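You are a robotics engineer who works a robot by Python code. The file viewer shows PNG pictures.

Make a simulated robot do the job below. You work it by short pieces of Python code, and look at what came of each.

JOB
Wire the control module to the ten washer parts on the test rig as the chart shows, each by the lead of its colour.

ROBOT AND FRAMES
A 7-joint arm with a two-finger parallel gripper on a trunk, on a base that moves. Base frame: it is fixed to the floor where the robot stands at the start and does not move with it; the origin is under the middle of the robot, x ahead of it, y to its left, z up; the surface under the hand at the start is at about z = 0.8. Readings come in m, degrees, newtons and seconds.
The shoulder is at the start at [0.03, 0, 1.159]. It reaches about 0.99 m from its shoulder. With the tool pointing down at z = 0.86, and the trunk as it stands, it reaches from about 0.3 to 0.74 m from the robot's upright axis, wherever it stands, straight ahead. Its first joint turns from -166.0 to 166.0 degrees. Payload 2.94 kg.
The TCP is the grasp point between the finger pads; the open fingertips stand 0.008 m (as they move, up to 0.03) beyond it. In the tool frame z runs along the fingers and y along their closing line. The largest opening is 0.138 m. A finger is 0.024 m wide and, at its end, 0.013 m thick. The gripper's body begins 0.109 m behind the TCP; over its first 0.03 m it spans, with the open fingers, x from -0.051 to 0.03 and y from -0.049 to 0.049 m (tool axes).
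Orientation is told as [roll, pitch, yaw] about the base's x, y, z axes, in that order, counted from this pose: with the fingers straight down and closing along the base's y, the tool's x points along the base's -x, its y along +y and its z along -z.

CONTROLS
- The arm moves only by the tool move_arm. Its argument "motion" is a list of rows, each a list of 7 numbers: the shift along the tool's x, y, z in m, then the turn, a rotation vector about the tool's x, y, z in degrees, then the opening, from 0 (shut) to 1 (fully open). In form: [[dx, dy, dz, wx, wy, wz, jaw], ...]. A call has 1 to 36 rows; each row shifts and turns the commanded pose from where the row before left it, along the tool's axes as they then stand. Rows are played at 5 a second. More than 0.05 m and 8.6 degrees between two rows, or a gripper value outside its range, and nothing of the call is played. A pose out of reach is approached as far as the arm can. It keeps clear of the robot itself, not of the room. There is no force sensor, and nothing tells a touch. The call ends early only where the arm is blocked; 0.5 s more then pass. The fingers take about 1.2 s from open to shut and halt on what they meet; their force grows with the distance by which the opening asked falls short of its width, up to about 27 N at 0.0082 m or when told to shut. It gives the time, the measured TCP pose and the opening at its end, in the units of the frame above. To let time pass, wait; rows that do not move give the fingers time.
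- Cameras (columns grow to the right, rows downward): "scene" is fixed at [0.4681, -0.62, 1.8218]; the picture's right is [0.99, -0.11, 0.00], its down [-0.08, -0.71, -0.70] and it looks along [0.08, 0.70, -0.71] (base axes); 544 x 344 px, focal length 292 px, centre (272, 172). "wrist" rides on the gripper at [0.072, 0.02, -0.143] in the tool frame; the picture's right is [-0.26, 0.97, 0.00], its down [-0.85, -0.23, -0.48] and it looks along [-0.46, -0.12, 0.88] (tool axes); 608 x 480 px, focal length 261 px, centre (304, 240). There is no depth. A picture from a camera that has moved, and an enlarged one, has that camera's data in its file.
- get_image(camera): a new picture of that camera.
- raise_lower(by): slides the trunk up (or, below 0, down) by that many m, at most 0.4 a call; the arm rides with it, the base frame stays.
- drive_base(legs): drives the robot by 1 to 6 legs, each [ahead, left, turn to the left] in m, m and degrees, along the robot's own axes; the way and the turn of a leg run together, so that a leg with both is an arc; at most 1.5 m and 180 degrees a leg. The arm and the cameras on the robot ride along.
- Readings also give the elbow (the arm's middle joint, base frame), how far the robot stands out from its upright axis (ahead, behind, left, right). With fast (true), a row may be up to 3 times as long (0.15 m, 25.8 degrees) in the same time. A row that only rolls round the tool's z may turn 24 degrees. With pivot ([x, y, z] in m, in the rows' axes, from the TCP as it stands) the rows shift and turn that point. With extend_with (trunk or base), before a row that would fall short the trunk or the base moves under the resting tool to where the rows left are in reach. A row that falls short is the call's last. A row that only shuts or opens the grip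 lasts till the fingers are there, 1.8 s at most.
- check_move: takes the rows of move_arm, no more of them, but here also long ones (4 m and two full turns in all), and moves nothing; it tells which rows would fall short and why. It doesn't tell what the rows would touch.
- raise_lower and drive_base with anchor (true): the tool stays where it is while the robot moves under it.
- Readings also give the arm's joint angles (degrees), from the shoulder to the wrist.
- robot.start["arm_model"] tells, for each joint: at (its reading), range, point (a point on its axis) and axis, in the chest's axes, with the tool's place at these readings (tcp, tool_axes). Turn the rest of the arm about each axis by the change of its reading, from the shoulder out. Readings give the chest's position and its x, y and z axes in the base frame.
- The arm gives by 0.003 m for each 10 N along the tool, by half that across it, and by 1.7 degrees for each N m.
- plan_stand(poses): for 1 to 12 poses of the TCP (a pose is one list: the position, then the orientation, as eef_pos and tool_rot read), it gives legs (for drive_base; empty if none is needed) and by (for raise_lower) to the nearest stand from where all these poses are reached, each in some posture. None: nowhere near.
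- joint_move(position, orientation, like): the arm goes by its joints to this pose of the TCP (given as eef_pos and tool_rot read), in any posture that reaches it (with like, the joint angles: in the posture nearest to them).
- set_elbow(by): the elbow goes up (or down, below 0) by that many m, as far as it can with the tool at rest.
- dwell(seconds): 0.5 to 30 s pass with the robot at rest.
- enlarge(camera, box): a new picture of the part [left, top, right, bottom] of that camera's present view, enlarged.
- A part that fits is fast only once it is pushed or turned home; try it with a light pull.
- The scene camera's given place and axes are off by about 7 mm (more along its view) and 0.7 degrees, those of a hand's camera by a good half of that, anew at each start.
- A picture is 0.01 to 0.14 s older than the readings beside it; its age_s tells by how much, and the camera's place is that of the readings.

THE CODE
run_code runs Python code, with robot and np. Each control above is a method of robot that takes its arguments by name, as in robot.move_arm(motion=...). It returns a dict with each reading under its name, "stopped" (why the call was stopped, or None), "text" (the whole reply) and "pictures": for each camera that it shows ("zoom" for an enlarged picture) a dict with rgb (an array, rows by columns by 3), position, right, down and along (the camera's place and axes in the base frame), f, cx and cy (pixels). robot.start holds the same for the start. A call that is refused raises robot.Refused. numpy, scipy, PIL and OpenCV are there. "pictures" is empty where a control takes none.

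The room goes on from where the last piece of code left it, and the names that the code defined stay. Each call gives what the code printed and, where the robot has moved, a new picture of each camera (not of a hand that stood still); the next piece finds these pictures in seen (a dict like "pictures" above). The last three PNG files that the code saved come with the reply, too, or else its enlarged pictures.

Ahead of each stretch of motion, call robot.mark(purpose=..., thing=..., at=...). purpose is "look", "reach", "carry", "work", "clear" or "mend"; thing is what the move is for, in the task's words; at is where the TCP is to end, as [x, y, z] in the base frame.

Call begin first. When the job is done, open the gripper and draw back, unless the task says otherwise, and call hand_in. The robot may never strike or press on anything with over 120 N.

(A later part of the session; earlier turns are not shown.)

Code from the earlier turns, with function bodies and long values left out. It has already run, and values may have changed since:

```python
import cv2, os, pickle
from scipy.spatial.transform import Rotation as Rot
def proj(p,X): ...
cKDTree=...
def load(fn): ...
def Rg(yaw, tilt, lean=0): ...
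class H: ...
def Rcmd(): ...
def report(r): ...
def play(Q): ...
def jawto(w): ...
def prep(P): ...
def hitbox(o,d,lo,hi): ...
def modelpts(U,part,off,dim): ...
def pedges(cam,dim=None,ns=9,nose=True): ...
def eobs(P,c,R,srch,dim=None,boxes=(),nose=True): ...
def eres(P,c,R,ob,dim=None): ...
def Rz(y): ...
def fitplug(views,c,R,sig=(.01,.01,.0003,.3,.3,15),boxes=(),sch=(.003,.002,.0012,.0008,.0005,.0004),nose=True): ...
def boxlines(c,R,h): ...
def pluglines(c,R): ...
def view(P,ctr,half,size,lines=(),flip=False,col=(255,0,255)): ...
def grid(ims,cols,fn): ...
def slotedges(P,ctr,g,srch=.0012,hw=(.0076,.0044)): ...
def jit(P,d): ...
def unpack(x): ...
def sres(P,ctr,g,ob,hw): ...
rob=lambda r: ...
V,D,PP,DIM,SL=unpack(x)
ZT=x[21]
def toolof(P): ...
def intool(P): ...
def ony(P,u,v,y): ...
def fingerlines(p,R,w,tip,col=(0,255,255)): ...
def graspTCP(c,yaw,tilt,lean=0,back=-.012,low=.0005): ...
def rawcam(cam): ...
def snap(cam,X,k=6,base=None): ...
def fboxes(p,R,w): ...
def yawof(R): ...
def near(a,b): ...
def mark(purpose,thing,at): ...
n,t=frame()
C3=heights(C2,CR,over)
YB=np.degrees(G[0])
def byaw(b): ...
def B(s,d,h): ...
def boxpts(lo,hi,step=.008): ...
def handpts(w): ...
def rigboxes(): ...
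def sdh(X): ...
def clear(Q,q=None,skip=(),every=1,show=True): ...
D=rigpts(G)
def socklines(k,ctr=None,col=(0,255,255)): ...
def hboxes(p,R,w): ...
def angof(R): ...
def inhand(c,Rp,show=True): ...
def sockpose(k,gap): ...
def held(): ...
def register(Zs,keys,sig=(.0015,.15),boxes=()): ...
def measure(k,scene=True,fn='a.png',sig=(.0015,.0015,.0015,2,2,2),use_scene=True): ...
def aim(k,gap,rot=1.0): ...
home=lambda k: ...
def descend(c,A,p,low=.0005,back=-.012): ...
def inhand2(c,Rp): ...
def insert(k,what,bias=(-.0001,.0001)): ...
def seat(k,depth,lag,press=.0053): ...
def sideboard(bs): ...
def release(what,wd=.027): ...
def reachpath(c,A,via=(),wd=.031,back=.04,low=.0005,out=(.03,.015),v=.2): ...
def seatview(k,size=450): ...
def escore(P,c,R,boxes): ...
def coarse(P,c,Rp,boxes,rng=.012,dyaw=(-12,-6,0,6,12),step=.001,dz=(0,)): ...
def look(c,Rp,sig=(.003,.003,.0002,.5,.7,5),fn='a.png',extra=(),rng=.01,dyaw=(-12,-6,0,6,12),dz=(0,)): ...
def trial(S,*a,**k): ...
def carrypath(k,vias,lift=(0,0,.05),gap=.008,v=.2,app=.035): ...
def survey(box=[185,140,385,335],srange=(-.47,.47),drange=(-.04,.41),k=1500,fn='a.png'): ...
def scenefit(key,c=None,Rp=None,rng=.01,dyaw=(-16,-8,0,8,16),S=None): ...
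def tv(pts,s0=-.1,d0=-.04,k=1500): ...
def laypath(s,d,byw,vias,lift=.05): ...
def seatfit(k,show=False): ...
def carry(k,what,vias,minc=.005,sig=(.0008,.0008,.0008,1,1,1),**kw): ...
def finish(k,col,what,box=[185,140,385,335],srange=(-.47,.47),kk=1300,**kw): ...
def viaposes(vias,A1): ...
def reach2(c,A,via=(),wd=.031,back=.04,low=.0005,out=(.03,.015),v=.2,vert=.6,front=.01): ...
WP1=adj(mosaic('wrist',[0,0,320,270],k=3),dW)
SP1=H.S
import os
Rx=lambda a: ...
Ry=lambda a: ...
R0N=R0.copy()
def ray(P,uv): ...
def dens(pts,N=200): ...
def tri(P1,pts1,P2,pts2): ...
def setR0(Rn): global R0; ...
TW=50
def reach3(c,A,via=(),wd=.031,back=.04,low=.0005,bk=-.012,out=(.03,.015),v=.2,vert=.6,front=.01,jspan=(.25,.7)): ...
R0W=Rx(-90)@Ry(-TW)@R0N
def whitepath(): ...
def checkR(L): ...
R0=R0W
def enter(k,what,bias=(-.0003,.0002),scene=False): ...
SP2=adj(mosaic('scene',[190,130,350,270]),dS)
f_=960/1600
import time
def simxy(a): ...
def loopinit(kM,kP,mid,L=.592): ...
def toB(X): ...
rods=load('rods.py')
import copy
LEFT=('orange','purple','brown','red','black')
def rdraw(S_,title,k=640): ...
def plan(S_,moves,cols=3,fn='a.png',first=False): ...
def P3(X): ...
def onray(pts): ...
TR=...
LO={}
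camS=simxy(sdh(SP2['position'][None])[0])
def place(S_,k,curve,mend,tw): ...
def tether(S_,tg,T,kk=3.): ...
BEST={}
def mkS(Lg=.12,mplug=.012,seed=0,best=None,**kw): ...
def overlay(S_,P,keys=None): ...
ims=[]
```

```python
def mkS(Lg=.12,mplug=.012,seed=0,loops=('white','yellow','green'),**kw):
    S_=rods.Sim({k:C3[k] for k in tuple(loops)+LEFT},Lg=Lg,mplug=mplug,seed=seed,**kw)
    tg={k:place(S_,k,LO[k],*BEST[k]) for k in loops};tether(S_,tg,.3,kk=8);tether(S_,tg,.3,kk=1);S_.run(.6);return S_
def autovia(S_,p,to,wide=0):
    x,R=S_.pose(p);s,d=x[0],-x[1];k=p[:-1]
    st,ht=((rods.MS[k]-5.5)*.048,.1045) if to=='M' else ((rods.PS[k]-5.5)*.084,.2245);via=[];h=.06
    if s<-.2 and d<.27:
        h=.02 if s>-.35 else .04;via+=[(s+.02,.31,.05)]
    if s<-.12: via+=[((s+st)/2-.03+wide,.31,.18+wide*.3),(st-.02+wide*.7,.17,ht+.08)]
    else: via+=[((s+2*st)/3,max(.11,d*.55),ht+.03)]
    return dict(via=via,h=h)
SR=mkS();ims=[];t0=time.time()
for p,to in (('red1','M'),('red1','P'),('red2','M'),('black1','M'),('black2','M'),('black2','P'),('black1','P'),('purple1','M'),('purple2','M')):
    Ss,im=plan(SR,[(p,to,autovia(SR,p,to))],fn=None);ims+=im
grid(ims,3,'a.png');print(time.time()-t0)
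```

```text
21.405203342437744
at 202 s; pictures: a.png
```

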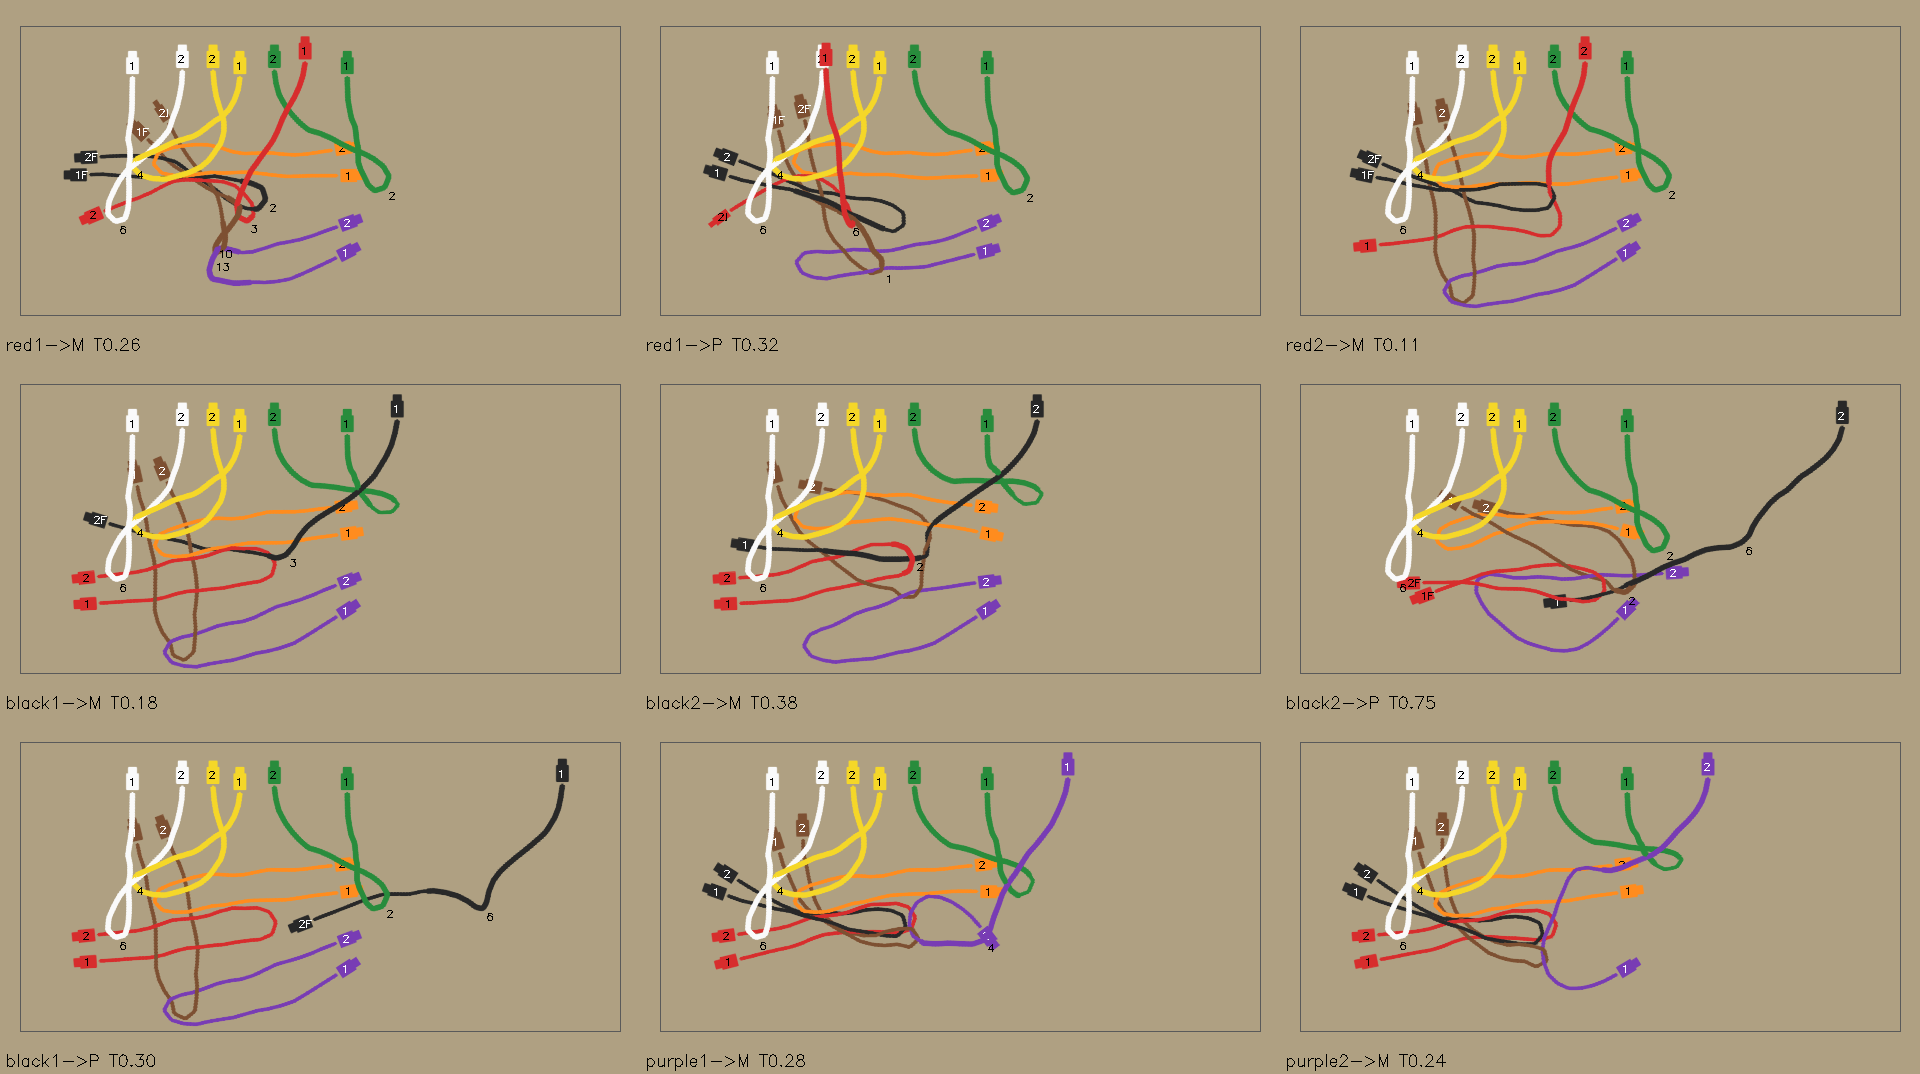

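```python
src=open('rods.py').read()
src=src.replace("R=s.rad[a]*(1-u)+s.rad[a+1]*u+s.rad[b]*(1-v)+s.rad[b+1]*v;","R=s.sr[a]+s.sr[b];").replace("s.tau0=None;","s.tau0=None;s.sr=np.minimum(s.rad[1:],s.rad[:-1]);s.sr[s.sr==.003]=boot;").replace("gj=.8,N=31","gj=.8,N=31,boot=.002")
open('rods.py','w').write(src);rods=load('rods.py')
open('score.py','w').write('''
import numpy as np
from scipy.spatial.transform import Rotation as Rot
MS=dict(white=1,yellow=2,blue=3,green=4,red=5,orange=6,brown=7,black=8,purple=9,pink=10)
PS=dict(white=2,yellow=4,blue=1,green=6,red=3,orange=8,brown=5,black=10,purple=7,pink=9)
def pts(S,p,static):
    out=[]
    for k in S.keys:
        o=S.keys.index(k)*S.n;X=S.x[o:o+S.n]
        if k==p[:-1]: X=X[6:] if p[-1]=='1' else X[:-6]
        u=np.linspace(0,len(X)-1,len(X)*4);out.append(np.stack([np.interp(u,np.arange(len(X)),X[:,j]) for j in range(3)],1))
    return out+list(static)
def hand(L,c,yaw,tilt=40,pick=True):
    R=Rot.from_euler('ZY',[yaw,-tilt],degrees=True).as_matrix()@np.diag([-1,1,-1.]);y=np.radians(yaw)
    g=c+np.array([-.012*np.cos(y),-.012*np.sin(y),-.006])-R@[.012,0,.03];cost=0
    for X in L:
        T=(X-g)@R;x,yy,z=T.T;ay=abs(yy)
        tip=(abs(x)<.018)&(ay<.031)&(z>-.005)&(z<.04)
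        if pick: tip|=(np.linalg.norm((X-c)[:,:2],axis=1)<.018)&(X[:,2]<.1)
        fin=(abs(x)<.018)&(ay<.044)&(z>-.11)&(z<=-.005)
        body=(x>-.054)&(x<.033)&(ay<.052)&(z<=-.11)&(z>-.3)|(x>.03)&(x<.097)&(yy>0)&(yy<.04)&(z<-.136)&(z>-.18)
        cost+=max(2.*tip.any(),(1. if (ay[fin]<.025).any() else .4)*fin.any(),.4*body.any())
    return cost
def pickcost(S,p,to,static):
    x,R=S.pose(p);y,pi,ro=Rot.from_matrix(R).as_euler('ZYX',degrees=True);ro=abs((ro+90)%180-90);c=0
    if ro>12: c+=(3 if to=='M' else 1.5) if ro>78 else 4
    if abs(pi)>10 or x[2]>.013: c+=4
    if x[1]<-.385 or x[0]<-.44 or x[1]>-.05: c+=4
    if abs((y+80+180)%360-180)<45: c+=1.5 if x[1]<-.25 else 4
    return c+hand(pts(S,p,static),x,y)
def sockcost(S,p,to,static):
    k=p[:-1];e=np.array([(MS[k]-5.5)*.048,-.012,.1045]) if to=='M' else np.array([(PS[k]-5.5)*.084,-.022,.2245])
    return .6*hand(pts(S,p,static),e,90,pick=False)
def autovia(S_,p,to,wide=0):
    x,R=S_.pose(p);s,d=x[0],-x[1];k=p[:-1]
    st,ht=((MS[k]-5.5)*.048,.1045) if to=='M' else ((PS[k]-5.5)*.084,.2245);via=[];h=.06
    if s<-.2 and d<.27:
        h=.02 if s>-.35 else .04;via+=[(s+.02,.31,.05)]
    if s<-.12: via+=[((s+st)/2-.03+wide,.31,.18+wide*.3),(st-.02+wide*.7,.17,ht+.08)]
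    else: via+=[((s+2*st)/3,max(.11,d*.55),ht+.03)]
    return dict(via=via,h=h)
''')
open('search.py','w').write('''
import sys,pickle,copy,time,os
os.environ['OMP_NUM_THREADS']='1';os.environ['OPENBLAS_NUM_THREADS']='1'
import numpy as np,rods,score,multiprocessing as mp
job=pickle.load(open(sys.argv[1],'rb'));static=job['static']
def mk(d): S=rods.Sim.__new__(rods.Sim);S.__dict__.update(copy.deepcopy(d));return S
def work(a):
    ds,p,to=a;out=[];Ts=[]
    for d in ds:
        S=mk(d);Ts.append(S.move(p,to,speed=.25,**score.autovia(S,p,to)));out.append(S.__dict__)
    return out,Ts
def opts(done):
    o=[]
    for k in job['leads']:
        us=[m for m in done if m[0][:-1]==k]
        for e in '12':
            for to in 'MP':
                if all(m[0]!=k+e and m[1]!=to for m in us): o.append((k+e,to))
    return o
def cost(ds,p,to): return np.mean([score.pickcost(S,p,to,static)+score.sockcost(S,p,to,static) for S in map(mk,ds)])
def future(ds,done):
    c=0;o=opts(done)
    for k in job['leads']:
        for p in {m[0] for m in o if m[0][:-1]==k}: c+=np.mean([score.pickcost(S,p,'P',static) for S in map(mk,ds)])
        if any(m[0][:-1]==k and m[1]=='M' for m in o):
            p=[m[0] for m in o if m[0][:-1]==k][0];c+=2*np.mean([score.sockcost(S,p,'M',static) for S in map(mk,ds)])
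    return c
if __name__=='__main__':
    beam=[(0.,list(job['done']),job['states'],[])];pool=mp.Pool(2);log=open(sys.argv[1]+'.log','w')
    while opts(beam[0][1]):
        cand=[]
        for g,done,ds,cs in beam:
            o=sorted((cost(ds,*m),m) for m in opts(done) if m[1]=='M' or m[0][:-1] in('red','black') or sum(x[1]=='M' for x in done)>=4)
            cand+=[(g+c,done+[m],ds,cs+[round(float(c),1)]) for c,m in o[:job['branch']] if c<o[0][0]+2.5]
        cand.sort(key=lambda c:c[0]);cand=cand[:job['maxc']]
        res=pool.map(work,[(c[2],*c[1][-1]) for c in cand],1);new=[]
        for c,(ds,Ts) in zip(cand,res):
            g=c[0]+np.mean(np.clip(np.array(Ts)-.8,0,4));new.append((g+.5*future(ds,c[1]),g,c[1],ds,c[3]))
        new.sort(key=lambda c:c[0]);beam=[];seen={}
        for c in new:
            key=frozenset(c[2]);seen[key]=seen.get(key,0)+1
            if seen[key]<=2 and len(beam)<job['width']: beam.append(c[1:]);print('%.1f %.1f'%c[:2],' '.join(m[0]+m[1] for m in c[2]),c[4],file=log)
        print(file=log,flush=True);pickle.dump(beam,open(sys.argv[1]+'.out','wb'))
    print('END',file=log,flush=True)
''')
score=load('score.py')
import subprocess,sys,pickle
VAR=[dict(Lg=.115,mplug=.012,seed=0,mu=.6,muc=.4),dict(Lg=.125,mplug=.02,seed=1,mu=.8,muc=.6),dict(Lg=.11,mplug=.008,seed=2,mu=.5,muc=.3,boot=.0025)]
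SRs=[mkS(loops=('white','yellow'),**v) for v in VAR];STATIC=[LO['blue'],LO['green']]
print({p:[score.pickcost(S_,p,'M',STATIC) for S_ in SRs] for p in PP if p[:-1] in LEFT})
pickle.dump(dict(states=[S_.__dict__ for S_ in SRs],static=STATIC,leads=LEFT,done=[],branch=10,maxc=50,width=10),open('j1','wb'))
pr=subprocess.Popen([sys.executable,'search.py','j1'],stdout=open('j1.err','w'),stderr=subprocess.STDOUT)
time.sleep(2);print(pr.poll(),open('j1.err').read())
```

```text
{'red1': [np.float64(0.0), np.float64(1.0), np.float64(0.0)], 'red2': [np.float64(1.0), np.float64(1.0), np.float64(2.0)], 'black1': [np.float64(1.0), np.float64(1.0), np.float64(2.0)], 'black2': [np.float64(1.0), np.float64(2.0), np.float64(2.0)], 'brown1': [np.float64(2.4), np.float64(2.4), np.float64(2.4)], 'brown2': [np.float64(4.0), np.float64(4.0), np.float64(4.0)], 'orange1': [np.float64(0.0), np.float64(0.0), np.float64(0.0)], 'orange2': [np.float64(1.2000000000000002), np.float64(1.2000000000000002), np.float64(1.2000000000000002)], 'purple1': [np.float64(0.0), np.float64(0.0), np.float64(0.0)], 'purple2': [np.float64(0.0), np.float64(0.0), np.float64(0.0)]}
None
at 202 s; pictures: none, as the robot has not moved
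```

```python
t0=time.time()
while time.time()-t0<50 and pr.poll() is None: time.sleep(2)
print(time.time()-t0, pr.poll(), open('j1.err').read(), open('j1.log').read())
```

```text
50.00799250602722 None  8.4 0.6 orange1M [0.6]
8.6 1.3 black1M [1.3]
9.8 0.0 purple2M [0.0]
10.6 1.3 red2P [1.3]
10.8 0.9 red1M [0.9]
10.9 0.3 red1P [0.3]
11.6 1.7 black2M [1.7]
11.6 0.0 purple1M [0.0]
11.9 1.3 black1P [1.3]
15.8 1.7 black2P [1.7]


at 202 s; pictures: none, as the robot has not moved
```

```python
def waitfor(pr,T):
    t0=time.time()
    while time.time()-t0<T and pr.poll() is None: time.sleep(2)
waitfor(pr,110); print(pr.poll(), open('j1.err').read(), open('j1.log').read()[-1500:])
```

```text
None  8.4 0.6 orange1M [0.6]
8.6 1.3 black1M [1.3]
9.8 0.0 purple2M [0.0]
10.6 1.3 red2P [1.3]
10.8 0.9 red1M [0.9]
10.9 0.3 red1P [0.3]
11.6 1.7 black2M [1.7]
11.6 0.0 purple1M [0.0]
11.9 1.3 black1P [1.3]
15.8 1.7 black2P [1.7]

9.4 0.9 purple2M red1M [0.0, 0.9]
10.2 0.3 purple2M red1P [0.0, 0.3]
10.4 2.1 black1M orange1M [1.3, 0.7]
10.5 1.3 black1M purple2M [1.3, 0.0]
10.6 0.9 red1M purple2M [0.9, 0.0]
10.7 0.3 red1P purple2M [0.3, 0.0]
10.7 1.9 purple2M red2M [0.0, 1.9]
10.8 1.1 purple1M red1M [0.0, 1.1]
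10.9 1.3 red2P purple2M [1.3, 0.0]
10.9 1.9 orange1M black1M [0.6, 1.3]


at 202 s; pictures: none, as the robot has not moved
```

```python
waitfor(pr,280); print(pr.poll(), open('j1.err').read(), open('j1.log').read()[-800:])
```

```text
None   2.1 black1M orange1M purple2M [1.3, 0.7, 0.0]
11.2 2.3 black1M purple2M red1M [1.3, 0.0, 0.9]
11.4 2.7 black1M purple2M red2P [1.3, 0.0, 1.3]
11.7 3.3 black1M purple2M red2M [1.3, 0.0, 1.9]

11.4 3.7 black1M purple2M red2M red1P [1.3, 0.0, 1.9, 0.5]
11.4 5.0 black1M purple2M brown1M red1M [1.3, 0.0, 2.4, 1.3]
11.7 5.8 black1M purple2M brown1M red2M [1.3, 0.0, 2.4, 2.1]
11.9 4.2 purple2M red2M red1P orange2M [0.0, 1.9, 0.5, 1.8]
12.3 3.5 black1M purple2M red1P red2M [1.3, 0.0, 0.3, 1.9]
12.3 4.0 black1M orange1M red2M purple2M [1.3, 0.7, 1.9, 0.0]
12.8 4.0 black1M orange1M red2M purple1M [1.3, 0.7, 1.9, 0.0]
12.8 5.2 black1M purple2M brown1M red2P [1.3, 0.0, 2.4, 1.5]
12.8 5.7 black1M purple2M red2P brown2M [1.3, 0.0, 1.3, 3.0]
12.9 5.3 black1M purple2M red1M brown2M [1.3, 0.0, 0.9, 3.0]


at 202 s; pictures: none, as the robot has not moved
```

```python
waitfor(pr,280); print(pr.poll(), open('j1.err').read(), open('j1.log').read()[-1000:])
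```

```text
None  ack1M purple2M brown1M red2P red1M orange1P brown2P [1.3, 0.0, 2.4, 1.5, 0.6, 1.6, 2.2]
12.0 8.9 black1M purple2M brown1M red1M red2P orange1P orange2M [1.3, 0.0, 2.4, 1.3, 1.7, 1.7, 0.6]
12.6 9.3 black1M purple2M brown1M red2P red1M orange1P orange2M [1.3, 0.0, 2.4, 1.5, 0.6, 1.6, 1.9]
13.0 11.1 black1M purple2M brown1M red2P red1M brown2P orange1P [1.3, 0.0, 2.4, 1.5, 0.6, 3.2, 2.1]
13.6 8.3 black1M purple2M brown1M red1M red2P orange1P purple1P [1.3, 0.0, 2.4, 1.3, 1.7, 1.7, 0.0]
13.9 11.1 black1M purple2M brown1M red1M orange2P orange1M black2P [1.3, 0.0, 2.4, 1.3, 2.5, 1.6, 2.0]
14.1 10.2 black1M purple2M brown1M red1M orange2M orange1P purple1P [1.3, 0.0, 2.4, 1.3, 3.1, 0.6, 1.5]
14.2 10.7 black1M purple2M brown1M red1M orange2M orange1P brown2P [1.3, 0.0, 2.4, 1.3, 3.1, 0.6, 1.9]
14.3 10.7 black1M purple2M brown1M red1M orange2P orange1M red2P [1.3, 0.0, 2.4, 1.3, 2.5, 1.6, 1.7]
14.4 7.9 black1M purple2M brown1M red2P red1M orange1P purple1P [1.3, 0.0, 2.4, 1.5, 0.6, 1.6, 0.5]


at 202 s; pictures: none, as the robot has not moved
```

```python
waitfor(pr,280); print(pr.poll(), open('j1.err').read(), open('j1.log').read()[-1500:])
```

```text
0  , 2.4, 1.5, 0.6, 1.6, 1.9, 2.3, 1.5]
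13.3 11.3 black1M purple2M brown1M red2P red1M orange1P brown2P purple1P black2P [1.3, 0.0, 2.4, 1.5, 0.6, 1.6, 2.2, 0.6, 1.0]
14.0 13.6 black1M purple2M brown1M red2P red1M orange1P brown2P orange2M black2P [1.3, 0.0, 2.4, 1.5, 0.6, 1.6, 2.2, 1.9, 2.0]
14.3 12.7 black1M purple2M brown1M red2P red1M orange1P brown2P black2P purple1P [1.3, 0.0, 2.4, 1.5, 0.6, 1.6, 2.2, 1.5, 1.5]
15.2 12.0 black1M purple2M brown1M red1M orange2M orange1P purple1P black2P red2P [1.3, 0.0, 2.4, 1.3, 3.1, 0.6, 1.5, 1.8, 0.0]
17.2 14.4 black1M purple2M brown1M red1M red2P orange1P orange2M purple1P black2P [1.3, 0.0, 2.4, 1.3, 1.7, 1.7, 0.6, 0.0, 5.4]
18.1 15.1 black1M purple2M brown1M red1M orange2P orange1M red2P purple1P brown2P [1.3, 0.0, 2.4, 1.3, 2.5, 1.6, 1.7, 0.6, 3.7]
18.1 16.3 black1M purple2M brown1M red1M orange2P orange1M red2P purple1P black2P [1.3, 0.0, 2.4, 1.3, 2.5, 1.6, 1.7, 0.6, 4.9]

13.3 13.3 black1M purple2M brown1M red2P red1M orange1P orange2M brown2P black2P purple1P [1.3, 0.0, 2.4, 1.5, 0.6, 1.6, 1.9, 2.3, 1.5, 0.0]
13.3 13.3 black1M purple2M brown1M red2P red1M orange1P brown2P orange2M purple1P black2P [1.3, 0.0, 2.4, 1.5, 0.6, 1.6, 2.2, 1.9, 0.6, 1.0]
20.0 20.0 black1M purple2M brown1M red1M orange2P orange1M red2P purple1P black2P brown2P [1.3, 0.0, 2.4, 1.3, 2.5, 1.6, 1.7, 0.6, 4.9, 3.7]
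21.2 21.2 black1M purple2M brown1M red1M orange2P orange1M red2P purple1P brown2P black2P [1.3, 0.0, 2.4, 1.3, 2.5, 1.6, 1.7, 0.6, 3.7, 6.0]

END

at 202 s; pictures: none, as the robot has not moved
```

```python
open('rods.py','a').write('''
    def drag(s,k,j,W,speed=.15):
        "grip edge j of lead k (counted along its nodes) and lead it through W: (s,d,h,turn)"
        o=s.keys.index(k)*s.n;I=np.array([o+j,o+j+1]);E=I[:1];X=s.x[I].copy();m=X.mean(0);u0=s.u[E].copy();s.w[I]=0;s.free[E]=0
        W=np.array([np.r_[m,0]]+[[a,-b,c,d] for a,b,c,d in W]);L=np.r_[0,np.cumsum(np.linalg.norm(np.diff(W*[1,1,1,.001],axis=0),axis=1))]
        n=int(L[-1]/speed/s.dt);u=np.linspace(0,1,n+1);l=L[-1]*(u-np.sin(2*np.pi*u)/(2*np.pi)*.6);P=np.stack([np.interp(l,L,W[:,j]) for j in range(4)],1)
        RR=Rot.from_euler('z',P[:,3:],degrees=True).as_matrix();mx=0
        for i in range(n+1):
            s.drive=(I,P[i,:3]+(X-m)@RR[i].T,E,u0@RR[i].T);s.step()
            if i%50==0: mx=max(mx,np.r_[s.tens,0].reshape(-1,s.n)[:,4:-5].max())
        s.drive=None;s.w[I]=1/s.m[I];s.free[E]=1;s.run(.6);return mx
''')
rods=load('rods.py')
def reS(S_):
    T=rods.Sim.__new__(rods.Sim);T.__dict__.update(copy.deepcopy(S_ if isinstance(S_,dict) else S_.__dict__));return T
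def do(S_,mv):
    if mv[0]=='drag': return S_.drag(*mv[1:]),'drag '+mv[1]
    return S_.move(*mv[:2],**(mv[2] if len(mv)>2 else score.autovia(S_,*mv[:2]))),f'{mv[0]}->{mv[1]}'
def plan(S_,moves,cols=3,fn='a.png',k=640):
    S_=reS(S_);ims=[];Ss=[]
    for mv in moves:
        c_='' if mv[0]=='drag' else ' pick %.1f'%score.pickcost(S_,mv[0],mv[1] if isinstance(mv[1],str) else 'P',STATIC)
        T,nm=do(S_,mv);ims.append(rdraw(S_,f'{nm} T{T:.2f}'+c_,k=k));Ss.append(reS(S_))
    if fn: grid(ims,cols,fn)
    return Ss,ims
o=SRs[0].keys.index('brown')*SRs[0].n;print((SRs[0].x[o+12:o+24]*[1,-1,1]).round(3).tolist())
ims=[]
for S_ in SRs:
    ims+=plan(S_,[('drag','brown',13,[(-.25,.34,.04,0),(-.15,.38,.06,40),(.03,.37,.04,75),(.05,.37,.003,75)])],fn=None)[1]
for S_ in SRs:
    ims+=plan(S_,[('drag','brown',17,[(-.21,.42,.1,0),(-.1,.45,.25,40),(.1,.38,.2,75),(.25,.35,.003,75)])],fn=None)[1]
for S_ in SRs:
    ims+=plan(S_,[('black1','M'),('red2','M'),('drag','brown',13,[(-.25,.34,.04,0),(-.15,.38,.06,40),(.03,.37,.04,75),(.05,.37,.003,75)])],fn=None)[1][-1:]
grid(ims,3,'a.png')
```

```text
[[-0.257, 0.312, 0.006], [-0.253, 0.331, 0.004], [-0.246, 0.349, 0.002], [-0.235, 0.366, 0.002], [-0.233, 0.385, 0.002], [-0.216, 0.394, 0.002], [-0.2, 0.383, 0.003], [-0.199, 0.363, 0.005], [-0.198, 0.344, 0.006], [-0.202, 0.325, 0.005], [-0.202, 0.305, 0.002], [-0.203, 0.285, 0.002]]
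at 202 s; pictures: a.png
```

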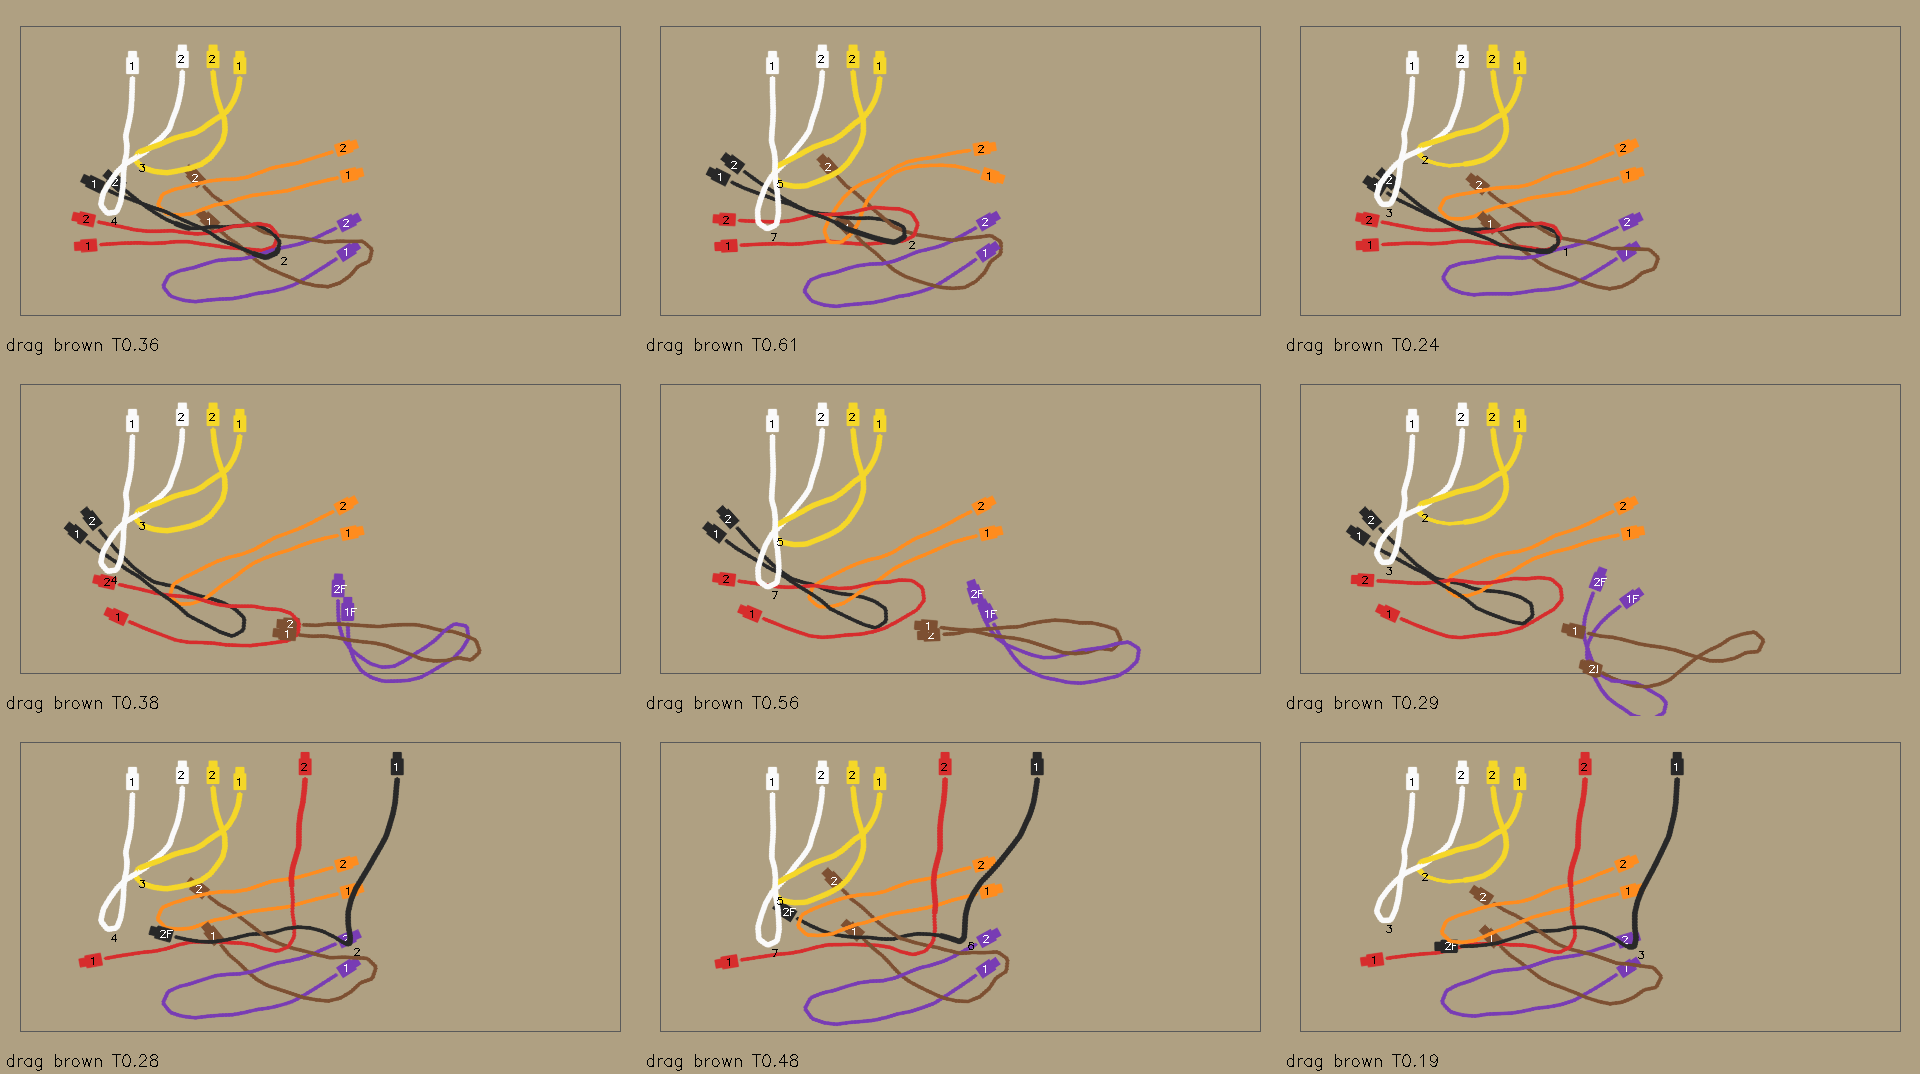

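```python
open('score.py','a').write('''
def strandcost(S,k,j,static):
    o=S.keys.index(k)*S.n;m=S.x[o+j:o+j+2].mean(0);c=1.*(m[2]>.012)+2*(m[2]>.03)+3*(m[1]<-.4)
    for kk,X in zip(list(S.keys)+[None]*len(static),pts(S,'x1',static)):
        if kk==k: continue
        r=np.linalg.norm((X-m)[:,:2],axis=1);c+=max(2*((r<.018)&(X[:,2]<.06)).any(),.5*((r<.035)&(X[:,2]>.02)&(X[:,2]<.15)).any())
    return c
def dragW(S,k,j,sx,h):
    o=S.keys.index(k)*S.n;X=S.x[o:o+S.n];m=X[j:j+2].mean(0);a=X[S.n//2]-(X[1]+X[-2])/2;tu=-np.degrees(np.arctan2(a[1],a[0]))-8
    s,d=m[0],-m[1];e=sx-.02*abs(j+.5-S.n//2)
    return [(s+.01,d+.015,.04,0),(s+(e-s)*.35,.385,h,tu*.6),(e-.02,.355,max(.04,h*.6),tu),(e,.35,.003,tu)]
''')
src=open('search.py').read()
src=src.replace("S=mk(d);Ts.append(S.move(p,to,speed=.25,**score.autovia(S,p,to)))","S=mk(d);Ts.append(S.drag('brown',to[0],score.dragW(S,'brown',*to),speed=.22) if p=='drag' else S.move(p,to,speed=.25,**score.autovia(S,p,to)))")
src=src.replace("o=sorted((cost(ds,*m),m) for m in opts(done) if m[1]=='M' or m[0][:-1] in('red','black') or sum(x[1]=='M' for x in done)>=4)",
"""dr=any(m[0]=='drag' for m in done) or not job['drag'];nm=sum(x[1]=='M' for x in done)
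            o=sorted((cost(ds,*m),m) for m in opts(done) if (m[1]=='M' or m[0][:-1] in('red','black','orange') or nm>=4) and (dr or m[0][:-1]!='brown'))
            if not dr:
                Sx=list(map(mk,ds));cj=sorted((np.mean([score.strandcost(S,'brown',j,static) for S in Sx])+.02*abs(j-16.5),j) for j in range(11,23))
                o=[(c,('drag',(j,sx,h))) for c,j in cj[:1] for sx,h in ((.1,.05),(.22,.05),(.22,.16))]+o;o.sort(key=lambda c:c[0])""")
src=src.replace("m[0]+m[1] for","m[0]+str(m[1]).replace(' ','') for").replace("key=frozenset(c[2])","key=frozenset((m[0],m[1] if m[0]!='drag' else 0) for m in c[2])")
open('search.py','w').write(src);score=load('score.py')
Sp=rods.Sim({'pink':C3['pink']},Lg=.12,mplug=.012)
PINK=simxy(dens([(.216,.034,.1045),(.225,.09,.08),(.26,.14,.04),(.32,.2,.01),(.36,.21,.03),(.35,.18,.07),(.32,.12,.15),(.297,.06,.215)],100))
STATIC=[LO['blue'],LO['green'],LO['yellow'],PINK]
SRs=[mkS(loops=('white',),**v) for v in VAR];ims=[];S2=[]
for S_ in SRs:
    Ss,im=plan(S_,[('orange2','M'),('orange1','P',dict(via=[(.15,.15,.17)]))],fn=None);ims+=im;S2.append(Ss[-1])
grid(ims[::2]+ims[1::2],3,'a.png')
pickle.dump(dict(states=[S_.__dict__ for S_ in S2],static=STATIC,leads=LEFT,done=[('orange2','M'),('orange1','P')],branch=12,maxc=80,width=14,drag=True),open('j2','wb'))
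pr=subprocess.Popen([sys.executable,'search.py','j2'],stdout=open('j2.err','w'),stderr=subprocess.STDOUT)
waitfor(pr,200);print(pr.poll(),open('j2.err').read(),open('j2.log').read()[-2500:])
```

```text
None  7.0 2.1 orange2M orange1P black2M [2.1]
7.1 1.7 orange2M orange1P black1M [1.7]
7.9 1.7 orange2M orange1P black1P [1.7]
8.4 0.2 orange2M orange1P purple2M [0.2]
8.5 1.7 orange2M orange1P red2M [1.7]
9.1 0.6 orange2M orange1P red1M [0.6]
9.1 1.1 orange2M orange1P red2P [1.1]
9.8 0.0 orange2M orange1P red1P [0.0]
10.6 0.2 orange2M orange1P purple1M [0.2]
12.3 0.0 orange2M orange1P drag(18,0.1,0.05) [0.0]
12.5 0.0 orange2M orange1P drag(18,0.22,0.05) [0.0]
at 202 s; pictures: a.png
```

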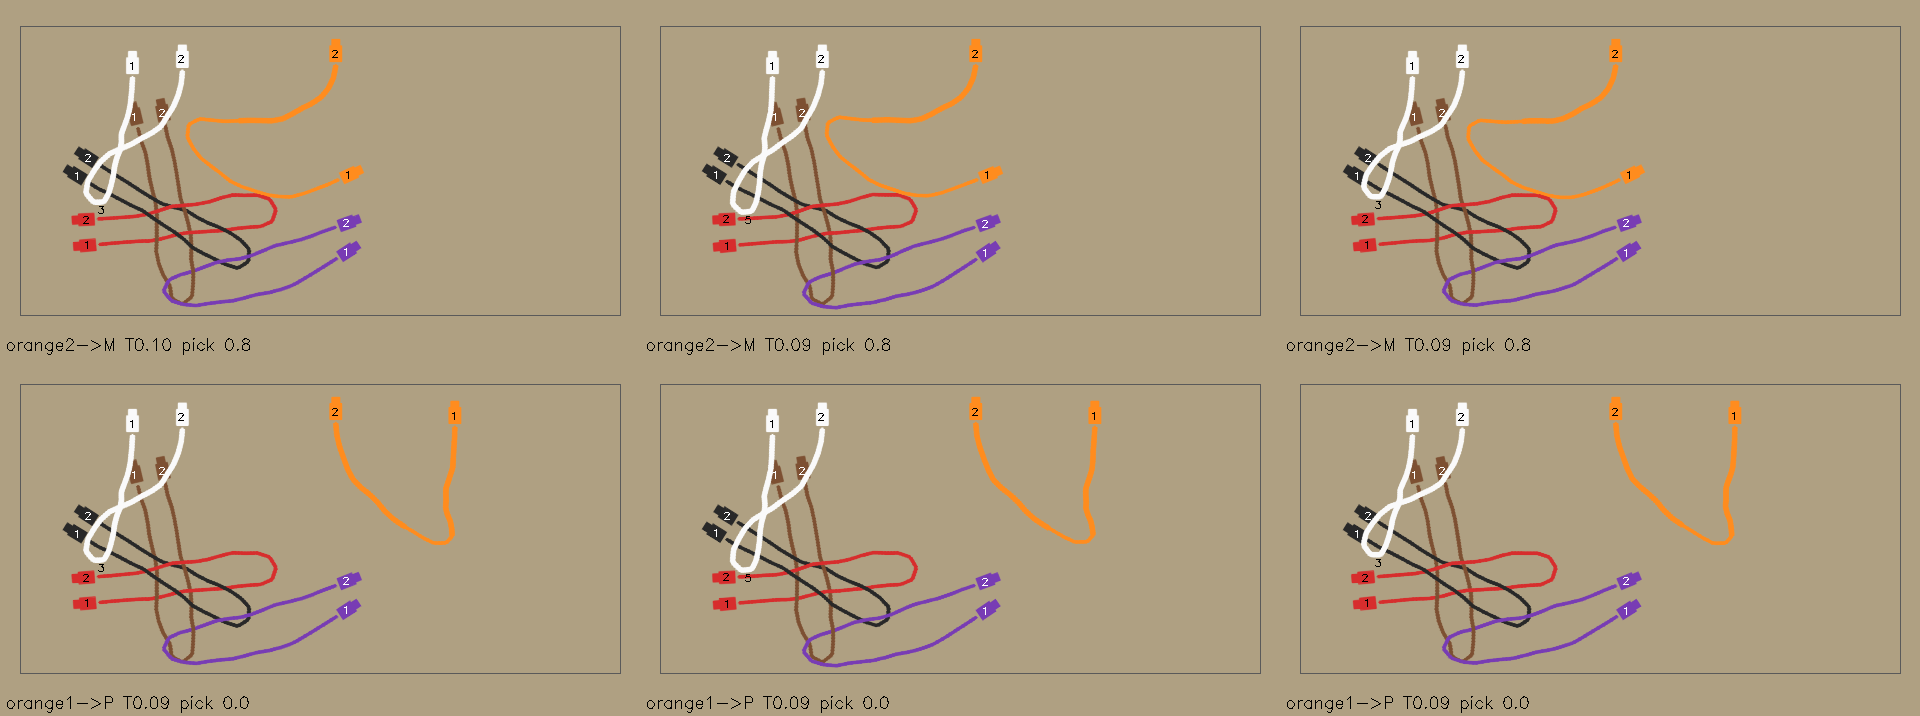

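```python
waitfor(pr,290);print(pr.poll(),open('j2.err').read(),open('j2.log').read()[-1500:])
```

```text
None  k1P drag(17,0.1,0.05) [1.7, 0.0]
8.0 2.8 orange2M orange1P black1M red2P [1.7, 1.1]
8.2 2.3 orange2M orange1P black2M purple1M [2.1, 0.2]
8.4 3.8 orange2M orange1P black2M red2M [2.1, 1.7]
8.5 0.3 orange2M orange1P purple2M drag(14,0.1,0.05) [0.2, 0.1]
8.6 2.0 orange2M orange1P red2M purple2M [1.7, 0.2]
8.8 0.8 orange2M orange1P purple2M red1M [0.2, 0.6]
9.0 1.9 orange2M orange1P black1P purple2M [1.7, 0.2]
9.1 0.3 orange2M orange1P purple2M drag(14,0.22,0.16) [0.2, 0.1]

6.4 2.9 orange2M orange1P black1P drag(17,0.1,0.05) red2M [1.7, 0.0, 1.3]
6.6 2.4 orange2M orange1P black2M purple1M drag(15,0.22,0.16) [2.1, 0.2, 0.0]
6.7 0.8 orange2M orange1P purple2M drag(14,0.22,0.16) red2P [0.2, 0.1, 0.5]
7.0 2.5 orange2M orange1P black1M purple2M red1M [1.7, 0.2, 0.6]
7.3 1.4 orange2M orange1P purple2M drag(14,0.22,0.16) red2M [0.2, 0.1, 1.1]
7.4 2.5 orange2M orange1P black2M purple1M drag(15,0.22,0.05) [2.1, 0.2, 0.0]
7.4 3.4 orange2M orange1P black1P red2M drag(17,0.1,0.05) [1.7, 1.7, 0.0]
7.6 0.3 orange2M orange1P purple2M drag(14,0.22,0.16) red1P [0.2, 0.1, 0.0]
7.8 3.6 orange2M orange1P black1M red2M purple2M [1.7, 1.7, 0.2]
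7.9 1.9 orange2M orange1P black1P purple2M drag(16,0.1,0.05) [1.7, 0.2, 0.0]
8.0 0.9 orange2M orange1P purple2M drag(14,0.22,0.16) red1M [0.2, 0.1, 0.6]
8.1 2.9 orange2M orange1P black2M red1M purple2M [2.1, 0.6, 0.2]
8.1 2.2 orange2M orange1P purple2M drag(14,0.1,0.05) brown2M [0.2, 0.1, 1.9]
8.3 4.2 orange2M orange1P black1M purple2M red2M [1.7, 0.2, 2.3]
at 202 s; pictures: none, as the robot has not moved
```

```python
waitfor(pr,290);print(pr.poll())
```

```text
None
at 202 s; pictures: none, as the robot has not moved
```

```python
waitfor(pr,290);print(pr.poll(),open('j2.err').read(),open('j2.log').read()[-4500:].replace('orange2M orange1P ',''))
```

```text
None  drag(14,0.22,0.16) red2P brown2M red1M brown1P [0.2, 0.1, 0.5, 0.7, 0.7, 0.0]
7.7 5.2 black1P purple2M drag(16,0.1,0.05) red2M brown2M brown1P [1.7, 0.2, 0.0, 1.3, 2.0, 0.0]
7.8 6.0 black1P purple2M drag(16,0.1,0.05) red1M brown2M purple1P [1.7, 0.2, 0.0, 0.6, 2.0, 1.5]
7.8 2.3 purple2M drag(14,0.22,0.16) red2P red1M brown1M purple1P [0.2, 0.1, 0.5, 0.7, 0.0, 0.8]
7.8 2.3 purple2M drag(14,0.22,0.16) red2P brown1M red1M purple1P [0.2, 0.1, 0.5, 0.0, 0.7, 0.8]
7.9 3.4 purple2M drag(14,0.22,0.16) red2M red1P brown1M brown2P [0.2, 0.1, 1.1, 0.0, 0.0, 2.0]
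8.0 2.2 purple2M drag(14,0.22,0.16) red2M red1P brown1M purple1P [0.2, 0.1, 1.1, 0.0, 0.0, 0.8]

6.3 5.4 purple2M drag(14,0.22,0.16) red2M red1P brown2M brown1P black2M [0.2, 0.1, 1.1, 0.0, 0.0, 0.0, 4.1]
6.6 2.0 purple2M drag(14,0.22,0.16) red2M red1P brown2M purple1P brown1P [0.2, 0.1, 1.1, 0.0, 0.0, 0.6, 0.0]
7.1 6.8 purple2M drag(14,0.22,0.16) red2M red1P brown1M purple1P black2M [0.2, 0.1, 1.1, 0.0, 0.0, 0.8, 4.7]
7.4 2.1 purple2M drag(14,0.22,0.16) red2P red1M brown2M purple1P brown1P [0.2, 0.1, 0.5, 0.7, 0.0, 0.6, 0.0]
7.5 6.5 purple2M drag(14,0.22,0.16) red2M red1P brown2M brown1P black2P [0.2, 0.1, 1.1, 0.0, 0.0, 0.0, 4.1]
7.8 3.2 purple2M drag(14,0.22,0.16) red2M red1P brown2M brown1P purple1P [0.2, 0.1, 1.1, 0.0, 0.0, 0.0, 1.8]
7.9 2.6 purple2M drag(14,0.22,0.16) red2P red1M brown1M brown2P purple1P [0.2, 0.1, 0.5, 0.7, 0.0, 0.0, 1.1]
7.9 2.6 purple2M drag(14,0.22,0.16) red2P brown1M red1M brown2P purple1P [0.2, 0.1, 0.5, 0.0, 0.7, 0.0, 1.1]
8.0 2.8 purple2M drag(14,0.22,0.16) red2P red1M brown2M brown1P purple1P [0.2, 0.1, 0.5, 0.7, 0.0, 0.0, 1.3]
8.1 5.7 black1P purple2M drag(16,0.1,0.05) red2M brown2M brown1P purple1P [1.7, 0.2, 0.0, 1.3, 2.0, 0.0, 0.5]
8.3 5.2 black1P purple2M drag(16,0.1,0.05) red2M brown2M purple1P brown1P [1.7, 0.2, 0.0, 1.3, 2.0, 0.0, 0.0]
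8.7 5.3 purple2M drag(14,0.22,0.16) red2M red1P brown2M brown1P black1M [0.2, 0.1, 1.1, 0.0, 0.0, 0.0, 3.9]
8.7 7.0 purple2M drag(14,0.22,0.16) red2M red1P brown1M purple1P black2P [0.2, 0.1, 1.1, 0.0, 0.0, 0.8, 4.1]
9.1 4.5 purple2M drag(14,0.22,0.16) red2M red1P brown1M brown2P purple1P [0.2, 0.1, 1.1, 0.0, 0.0, 2.0, 1.1]

6.3 5.7 purple2M drag(14,0.22,0.16) red2M red1P brown2M brown1P black2M black1P [0.2, 0.1, 1.1, 0.0, 0.0, 0.0, 4.1, 0.0]
6.7 6.7 purple2M drag(14,0.22,0.16) red2M red1P brown2M purple1P brown1P black2M [0.2, 0.1, 1.1, 0.0, 0.0, 0.6, 0.0, 4.7]
7.2 7.2 purple2M drag(14,0.22,0.16) red2M red1P brown2M brown1P black2M purple1P [0.2, 0.1, 1.1, 0.0, 0.0, 0.0, 4.1, 1.8]
7.3 7.0 purple2M drag(14,0.22,0.16) red2M red1P brown1M purple1P black2M black1P [0.2, 0.1, 1.1, 0.0, 0.0, 0.8, 4.7, 0.0]
7.3 7.3 purple2M drag(14,0.22,0.16) red2M red1P brown1M purple1P black2M brown2P [0.2, 0.1, 1.1, 0.0, 0.0, 0.8, 4.7, 0.5]
7.8 7.2 purple2M drag(14,0.22,0.16) red2M red1P brown2M brown1P black2P black1M [0.2, 0.1, 1.1, 0.0, 0.0, 0.0, 4.1, 0.7]
8.2 7.0 purple2M drag(14,0.22,0.16) red2M red1P brown1M purple1P black2P brown2P [0.2, 0.1, 1.1, 0.0, 0.0, 0.8, 4.1, 0.0]
8.3 7.8 purple2M drag(14,0.22,0.16) red2P red1M brown2M purple1P brown1P black2M [0.2, 0.1, 0.5, 0.7, 0.0, 0.6, 0.0, 5.7]
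8.4 8.4 purple2M drag(14,0.22,0.16) red2P red1M brown2M brown1P purple1P black2M [0.2, 0.1, 0.5, 0.7, 0.0, 0.0, 1.3, 5.7]
8.5 8.3 purple2M drag(14,0.22,0.16) red2P red1M brown1M brown2P purple1P black2M [0.2, 0.1, 0.5, 0.7, 0.0, 0.0, 1.1, 5.7]
8.5 8.3 purple2M drag(14,0.22,0.16) red2P brown1M red1M brown2P purple1P black2M [0.2, 0.1, 0.5, 0.0, 0.7, 0.0, 1.1, 5.7]
8.9 6.5 purple2M drag(14,0.22,0.16) red2M red1P brown2M purple1P brown1P black1M [0.2, 0.1, 1.1, 0.0, 0.0, 0.6, 0.0, 4.5]
9.2 9.2 purple2M drag(14,0.22,0.16) red2M red1P brown1M brown2P purple1P black2M [0.2, 0.1, 1.1, 0.0, 0.0, 2.0, 1.1, 4.7]
9.4 7.2 purple2M drag(14,0.22,0.16) red2M red1P brown2M purple1P brown1P black2P [0.2, 0.1, 1.1, 0.0, 0.0, 0.6, 0.0, 4.1]
at 202 s; pictures: none, as the robot has not moved
```

```python
pr.kill();os.system('pkill -f search.py')
ims=[]
for mv in ([('orange1','P',dict(via=[(.15,.15,.17)])),('orange2','M')],[('orange1','M'),('orange2','P',dict(via=[(.15,.15,.17)]))]):
    for S_ in SRs[:2]: ims+=plan(S_,mv,fn=None,k=480)[1]
grid(ims,4,'a.png')
def strandclear(Q,curves=None,w=None):
    curves=curves or {k:toB(v) for k,v in LO.items()};out={}
    for k,X in curves.items():
        best=(9,)
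        for i,(p,a,j) in enumerate(Q):
            R=Rg(*a);T=(X-p)@R
            hp=handpts(max(.018,j*.138));hp['wrist']=np.array([[0,0,-.272]])
            for nm,P in hp.items():
                dd=cKDTree(P).query(T)[0].min()-(.055 if nm=='wrist' else 0)
                if dd<best[0]: best=(dd,nm,i)
        out[k]='%.0f(%s,%d)'%(best[0]*1e3,*best[1:])
    return out
from scipy.spatial import cKDTree
R0W_=R0;R0=R0N
for key in ('orange2','orange1'):
    c,Rp=PP[key]
    for tl in (30,35,40):
        A=(yawof(Rp),tl,0);g=graspTCP(c,*A);print(key,tl,strandclear([(g,A,.031/.138)],{'green':toB(LO['green'])}),strandclear([(g+[0,0,.04],A,.031/.138)],{'green':toB(LO['green'])}))
for k in ('M5','M6','M7','M8','M9'):
    for tl in (30,35,40):
        A=(YB,tl,0);g=graspTCP(D[k]-n*DIM[0]/2,*A);print(k,tl,strandclear([(g,A,.027/.138)],{'green':toB(LO['green'])}),end=' ');b,_=clear([(g,A,.027/.138)],q=[0,30,0,90,0,60,0],skip=(k,),show=False);print({a:(int(v[0]*1e3),v[1]) for a,v in b.items() if a in('finger','body')})
R0=R0W_
```

```text
orange2 30 {'green': '3(body,0)'} {'green': '5(finger,0)'}
orange2 35 {'green': '2(body,0)'} {'green': '4(finger,0)'}
orange2 40 {'green': '1(body,0)'} {'green': '3(finger,0)'}
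orange1 30 {'green': '41(body,0)'} {'green': '44(body,0)'}
orange1 35 {'green': '39(body,0)'} {'green': '42(body,0)'}
orange1 40 {'green': '33(cam,0)'} {'green': '41(body,0)'}
M5 30 {'green': '1(finger,0)'} {'finger': (6, 'M6'), 'body': (21, 'bootP6')}
M5 35 {'green': '2(finger,0)'} {'finger': (6, 'M6'), 'body': (28, 'bootP6')}
M5 40 {'green': '2(finger,0)'} {'finger': (7, 'M6'), 'body': (38, 'bootP6')}
M6 30 {'green': '8(finger,0)'} {'finger': (6, 'M7'), 'body': (16, 'bootP6')}
M6 35 {'green': '6(finger,0)'} {'finger': (6, 'M7'), 'body': (23, 'bootP6')}
M6 40 {'green': '3(finger,0)'} {'finger': (7, 'M7'), 'body': (29, 'bootP6')}
M7 30 {'green': '2(finger,0)'} {'finger': (6, 'M8'), 'body': (16, 'bootP6')}
M7 35 {'green': '1(finger,0)'} {'finger': (6, 'M8'), 'body': (23, 'bootP6')}
M7 40 {'green': '2(finger,0)'} {'finger': (7, 'M6'), 'body': (29, 'bootP6')}
M8 30 {'green': '36(body,0)'} {'finger': (6, 'M9'), 'body': (30, 'bootP6')}
M8 35 {'green': '38(body,0)'} {'finger': (6, 'M9'), 'body': (35, 'bootP6')}
M8 40 {'green': '42(body,0)'} {'finger': (7, 'M7'), 'body': (44, 'bootP6')}
M9 30 {'green': '80(body,0)'} {'finger': (6, 'M10'), 'body': (33, 'P7')}
M9 35 {'green': '82(body,0)'} {'finger': (6, 'M10'), 'body': (44, 'P7')}
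M9 40 {'green': '84(body,0)'} {'finger': (7, 'M8'), 'body': (57, 'P8')}
at 202 s; pictures: a.png
```

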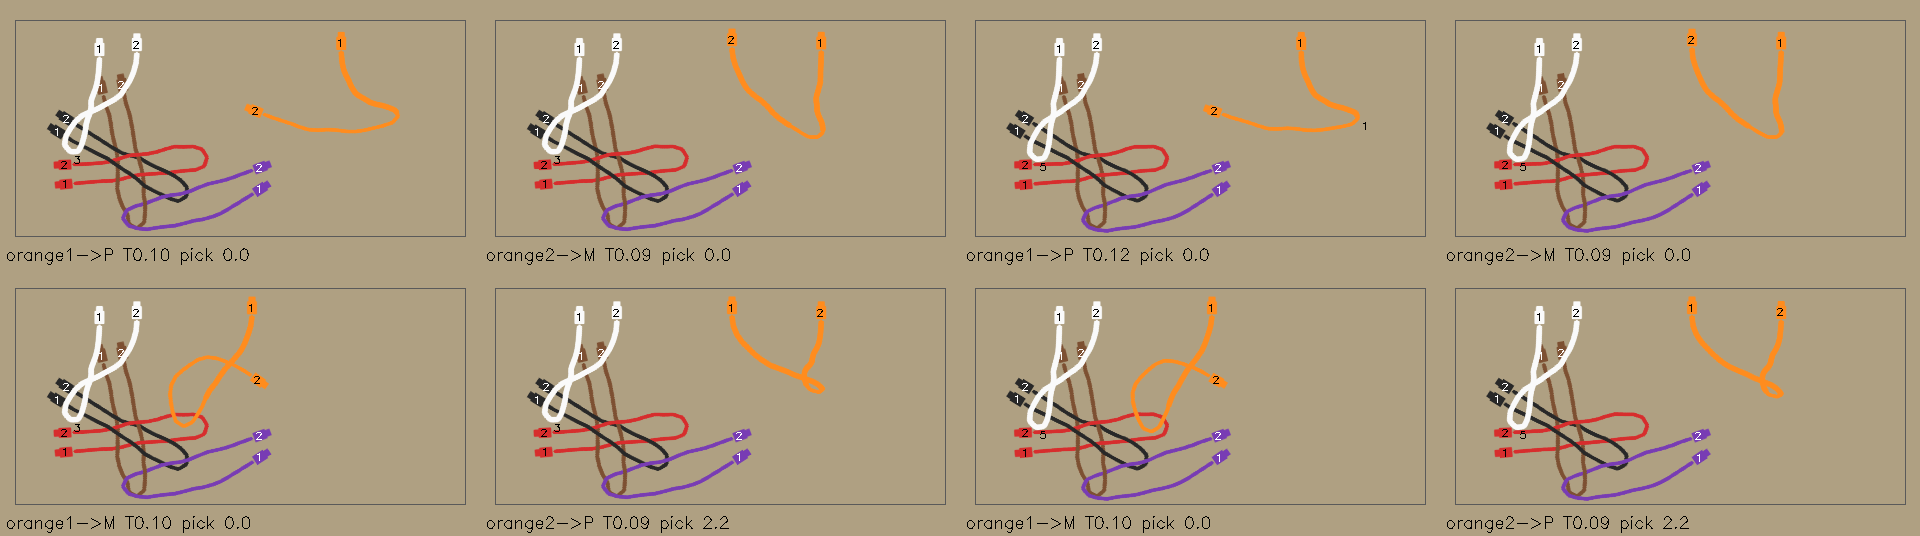

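```python
Rtrue=Rcmd();aW=H.a.copy();R0=R0N;H.a=np.array([aW[0],TW,-90+aW[2]]);print(np.degrees(Rot.from_matrix(Rcmd()@Rtrue.T).magnitude()))
c,Rp=PP['orange2'];A=(yawof(Rp),35,0)
j0=H.jaw;H.jaw=.025/.138
Q,g=reach3(c,A,via=[(B(-.33,.16,.33),(8,45,-65)),(B(-.12,.22,.31),(-30,38,-20)),(B(.0,.2,.16),(-58,35,0))],out=(.035,.01),v=.23,vert=.5,front=.02,wd=.03)
best,qs=clear(Q);print(qs[::3].round());print(strandclear(Q[3:]))
H.jaw=j0;R0=R0W;H.a=aW
```

```text
0.07012557785487901
clear: finger:3(plugP2,0) body:76(bootP4,20) table:128(cam,20) cam:95(bootP4,20) flange:85(bootP4,20) wrist:74(bootP4,20) forearm:86(bootP4,20) | n 21 q_end [-29.  36.  -2.  95. -41.  58. 116.   0.] maxerr 0.0 q7 39.0 116.0
[[-66.  52.  -3.  79. -93.  84.  41.   0.]
 [-71.  44.  -2.  76. -78.  91.  40.   0.]
 [-70.  36.  -4.  70. -61.  98.  45.   0.]
 [-61.  27.  -4.  78. -49.  95.  61.   0.]
 [-50.  17.  -3.  88. -41.  87.  76.   0.]
 [-38.  18.  -3.  99. -38.  70.  96.   0.]
 [-31.  31.  -3.  98. -40.  59. 115.   0.]]
{'yellow': '34(cam,17)', 'blue': '26(cam,17)', 'green': '2(finger,17)', 'white': '53(finger,0)'}
at 202 s; pictures: none, as the robot has not moved
```

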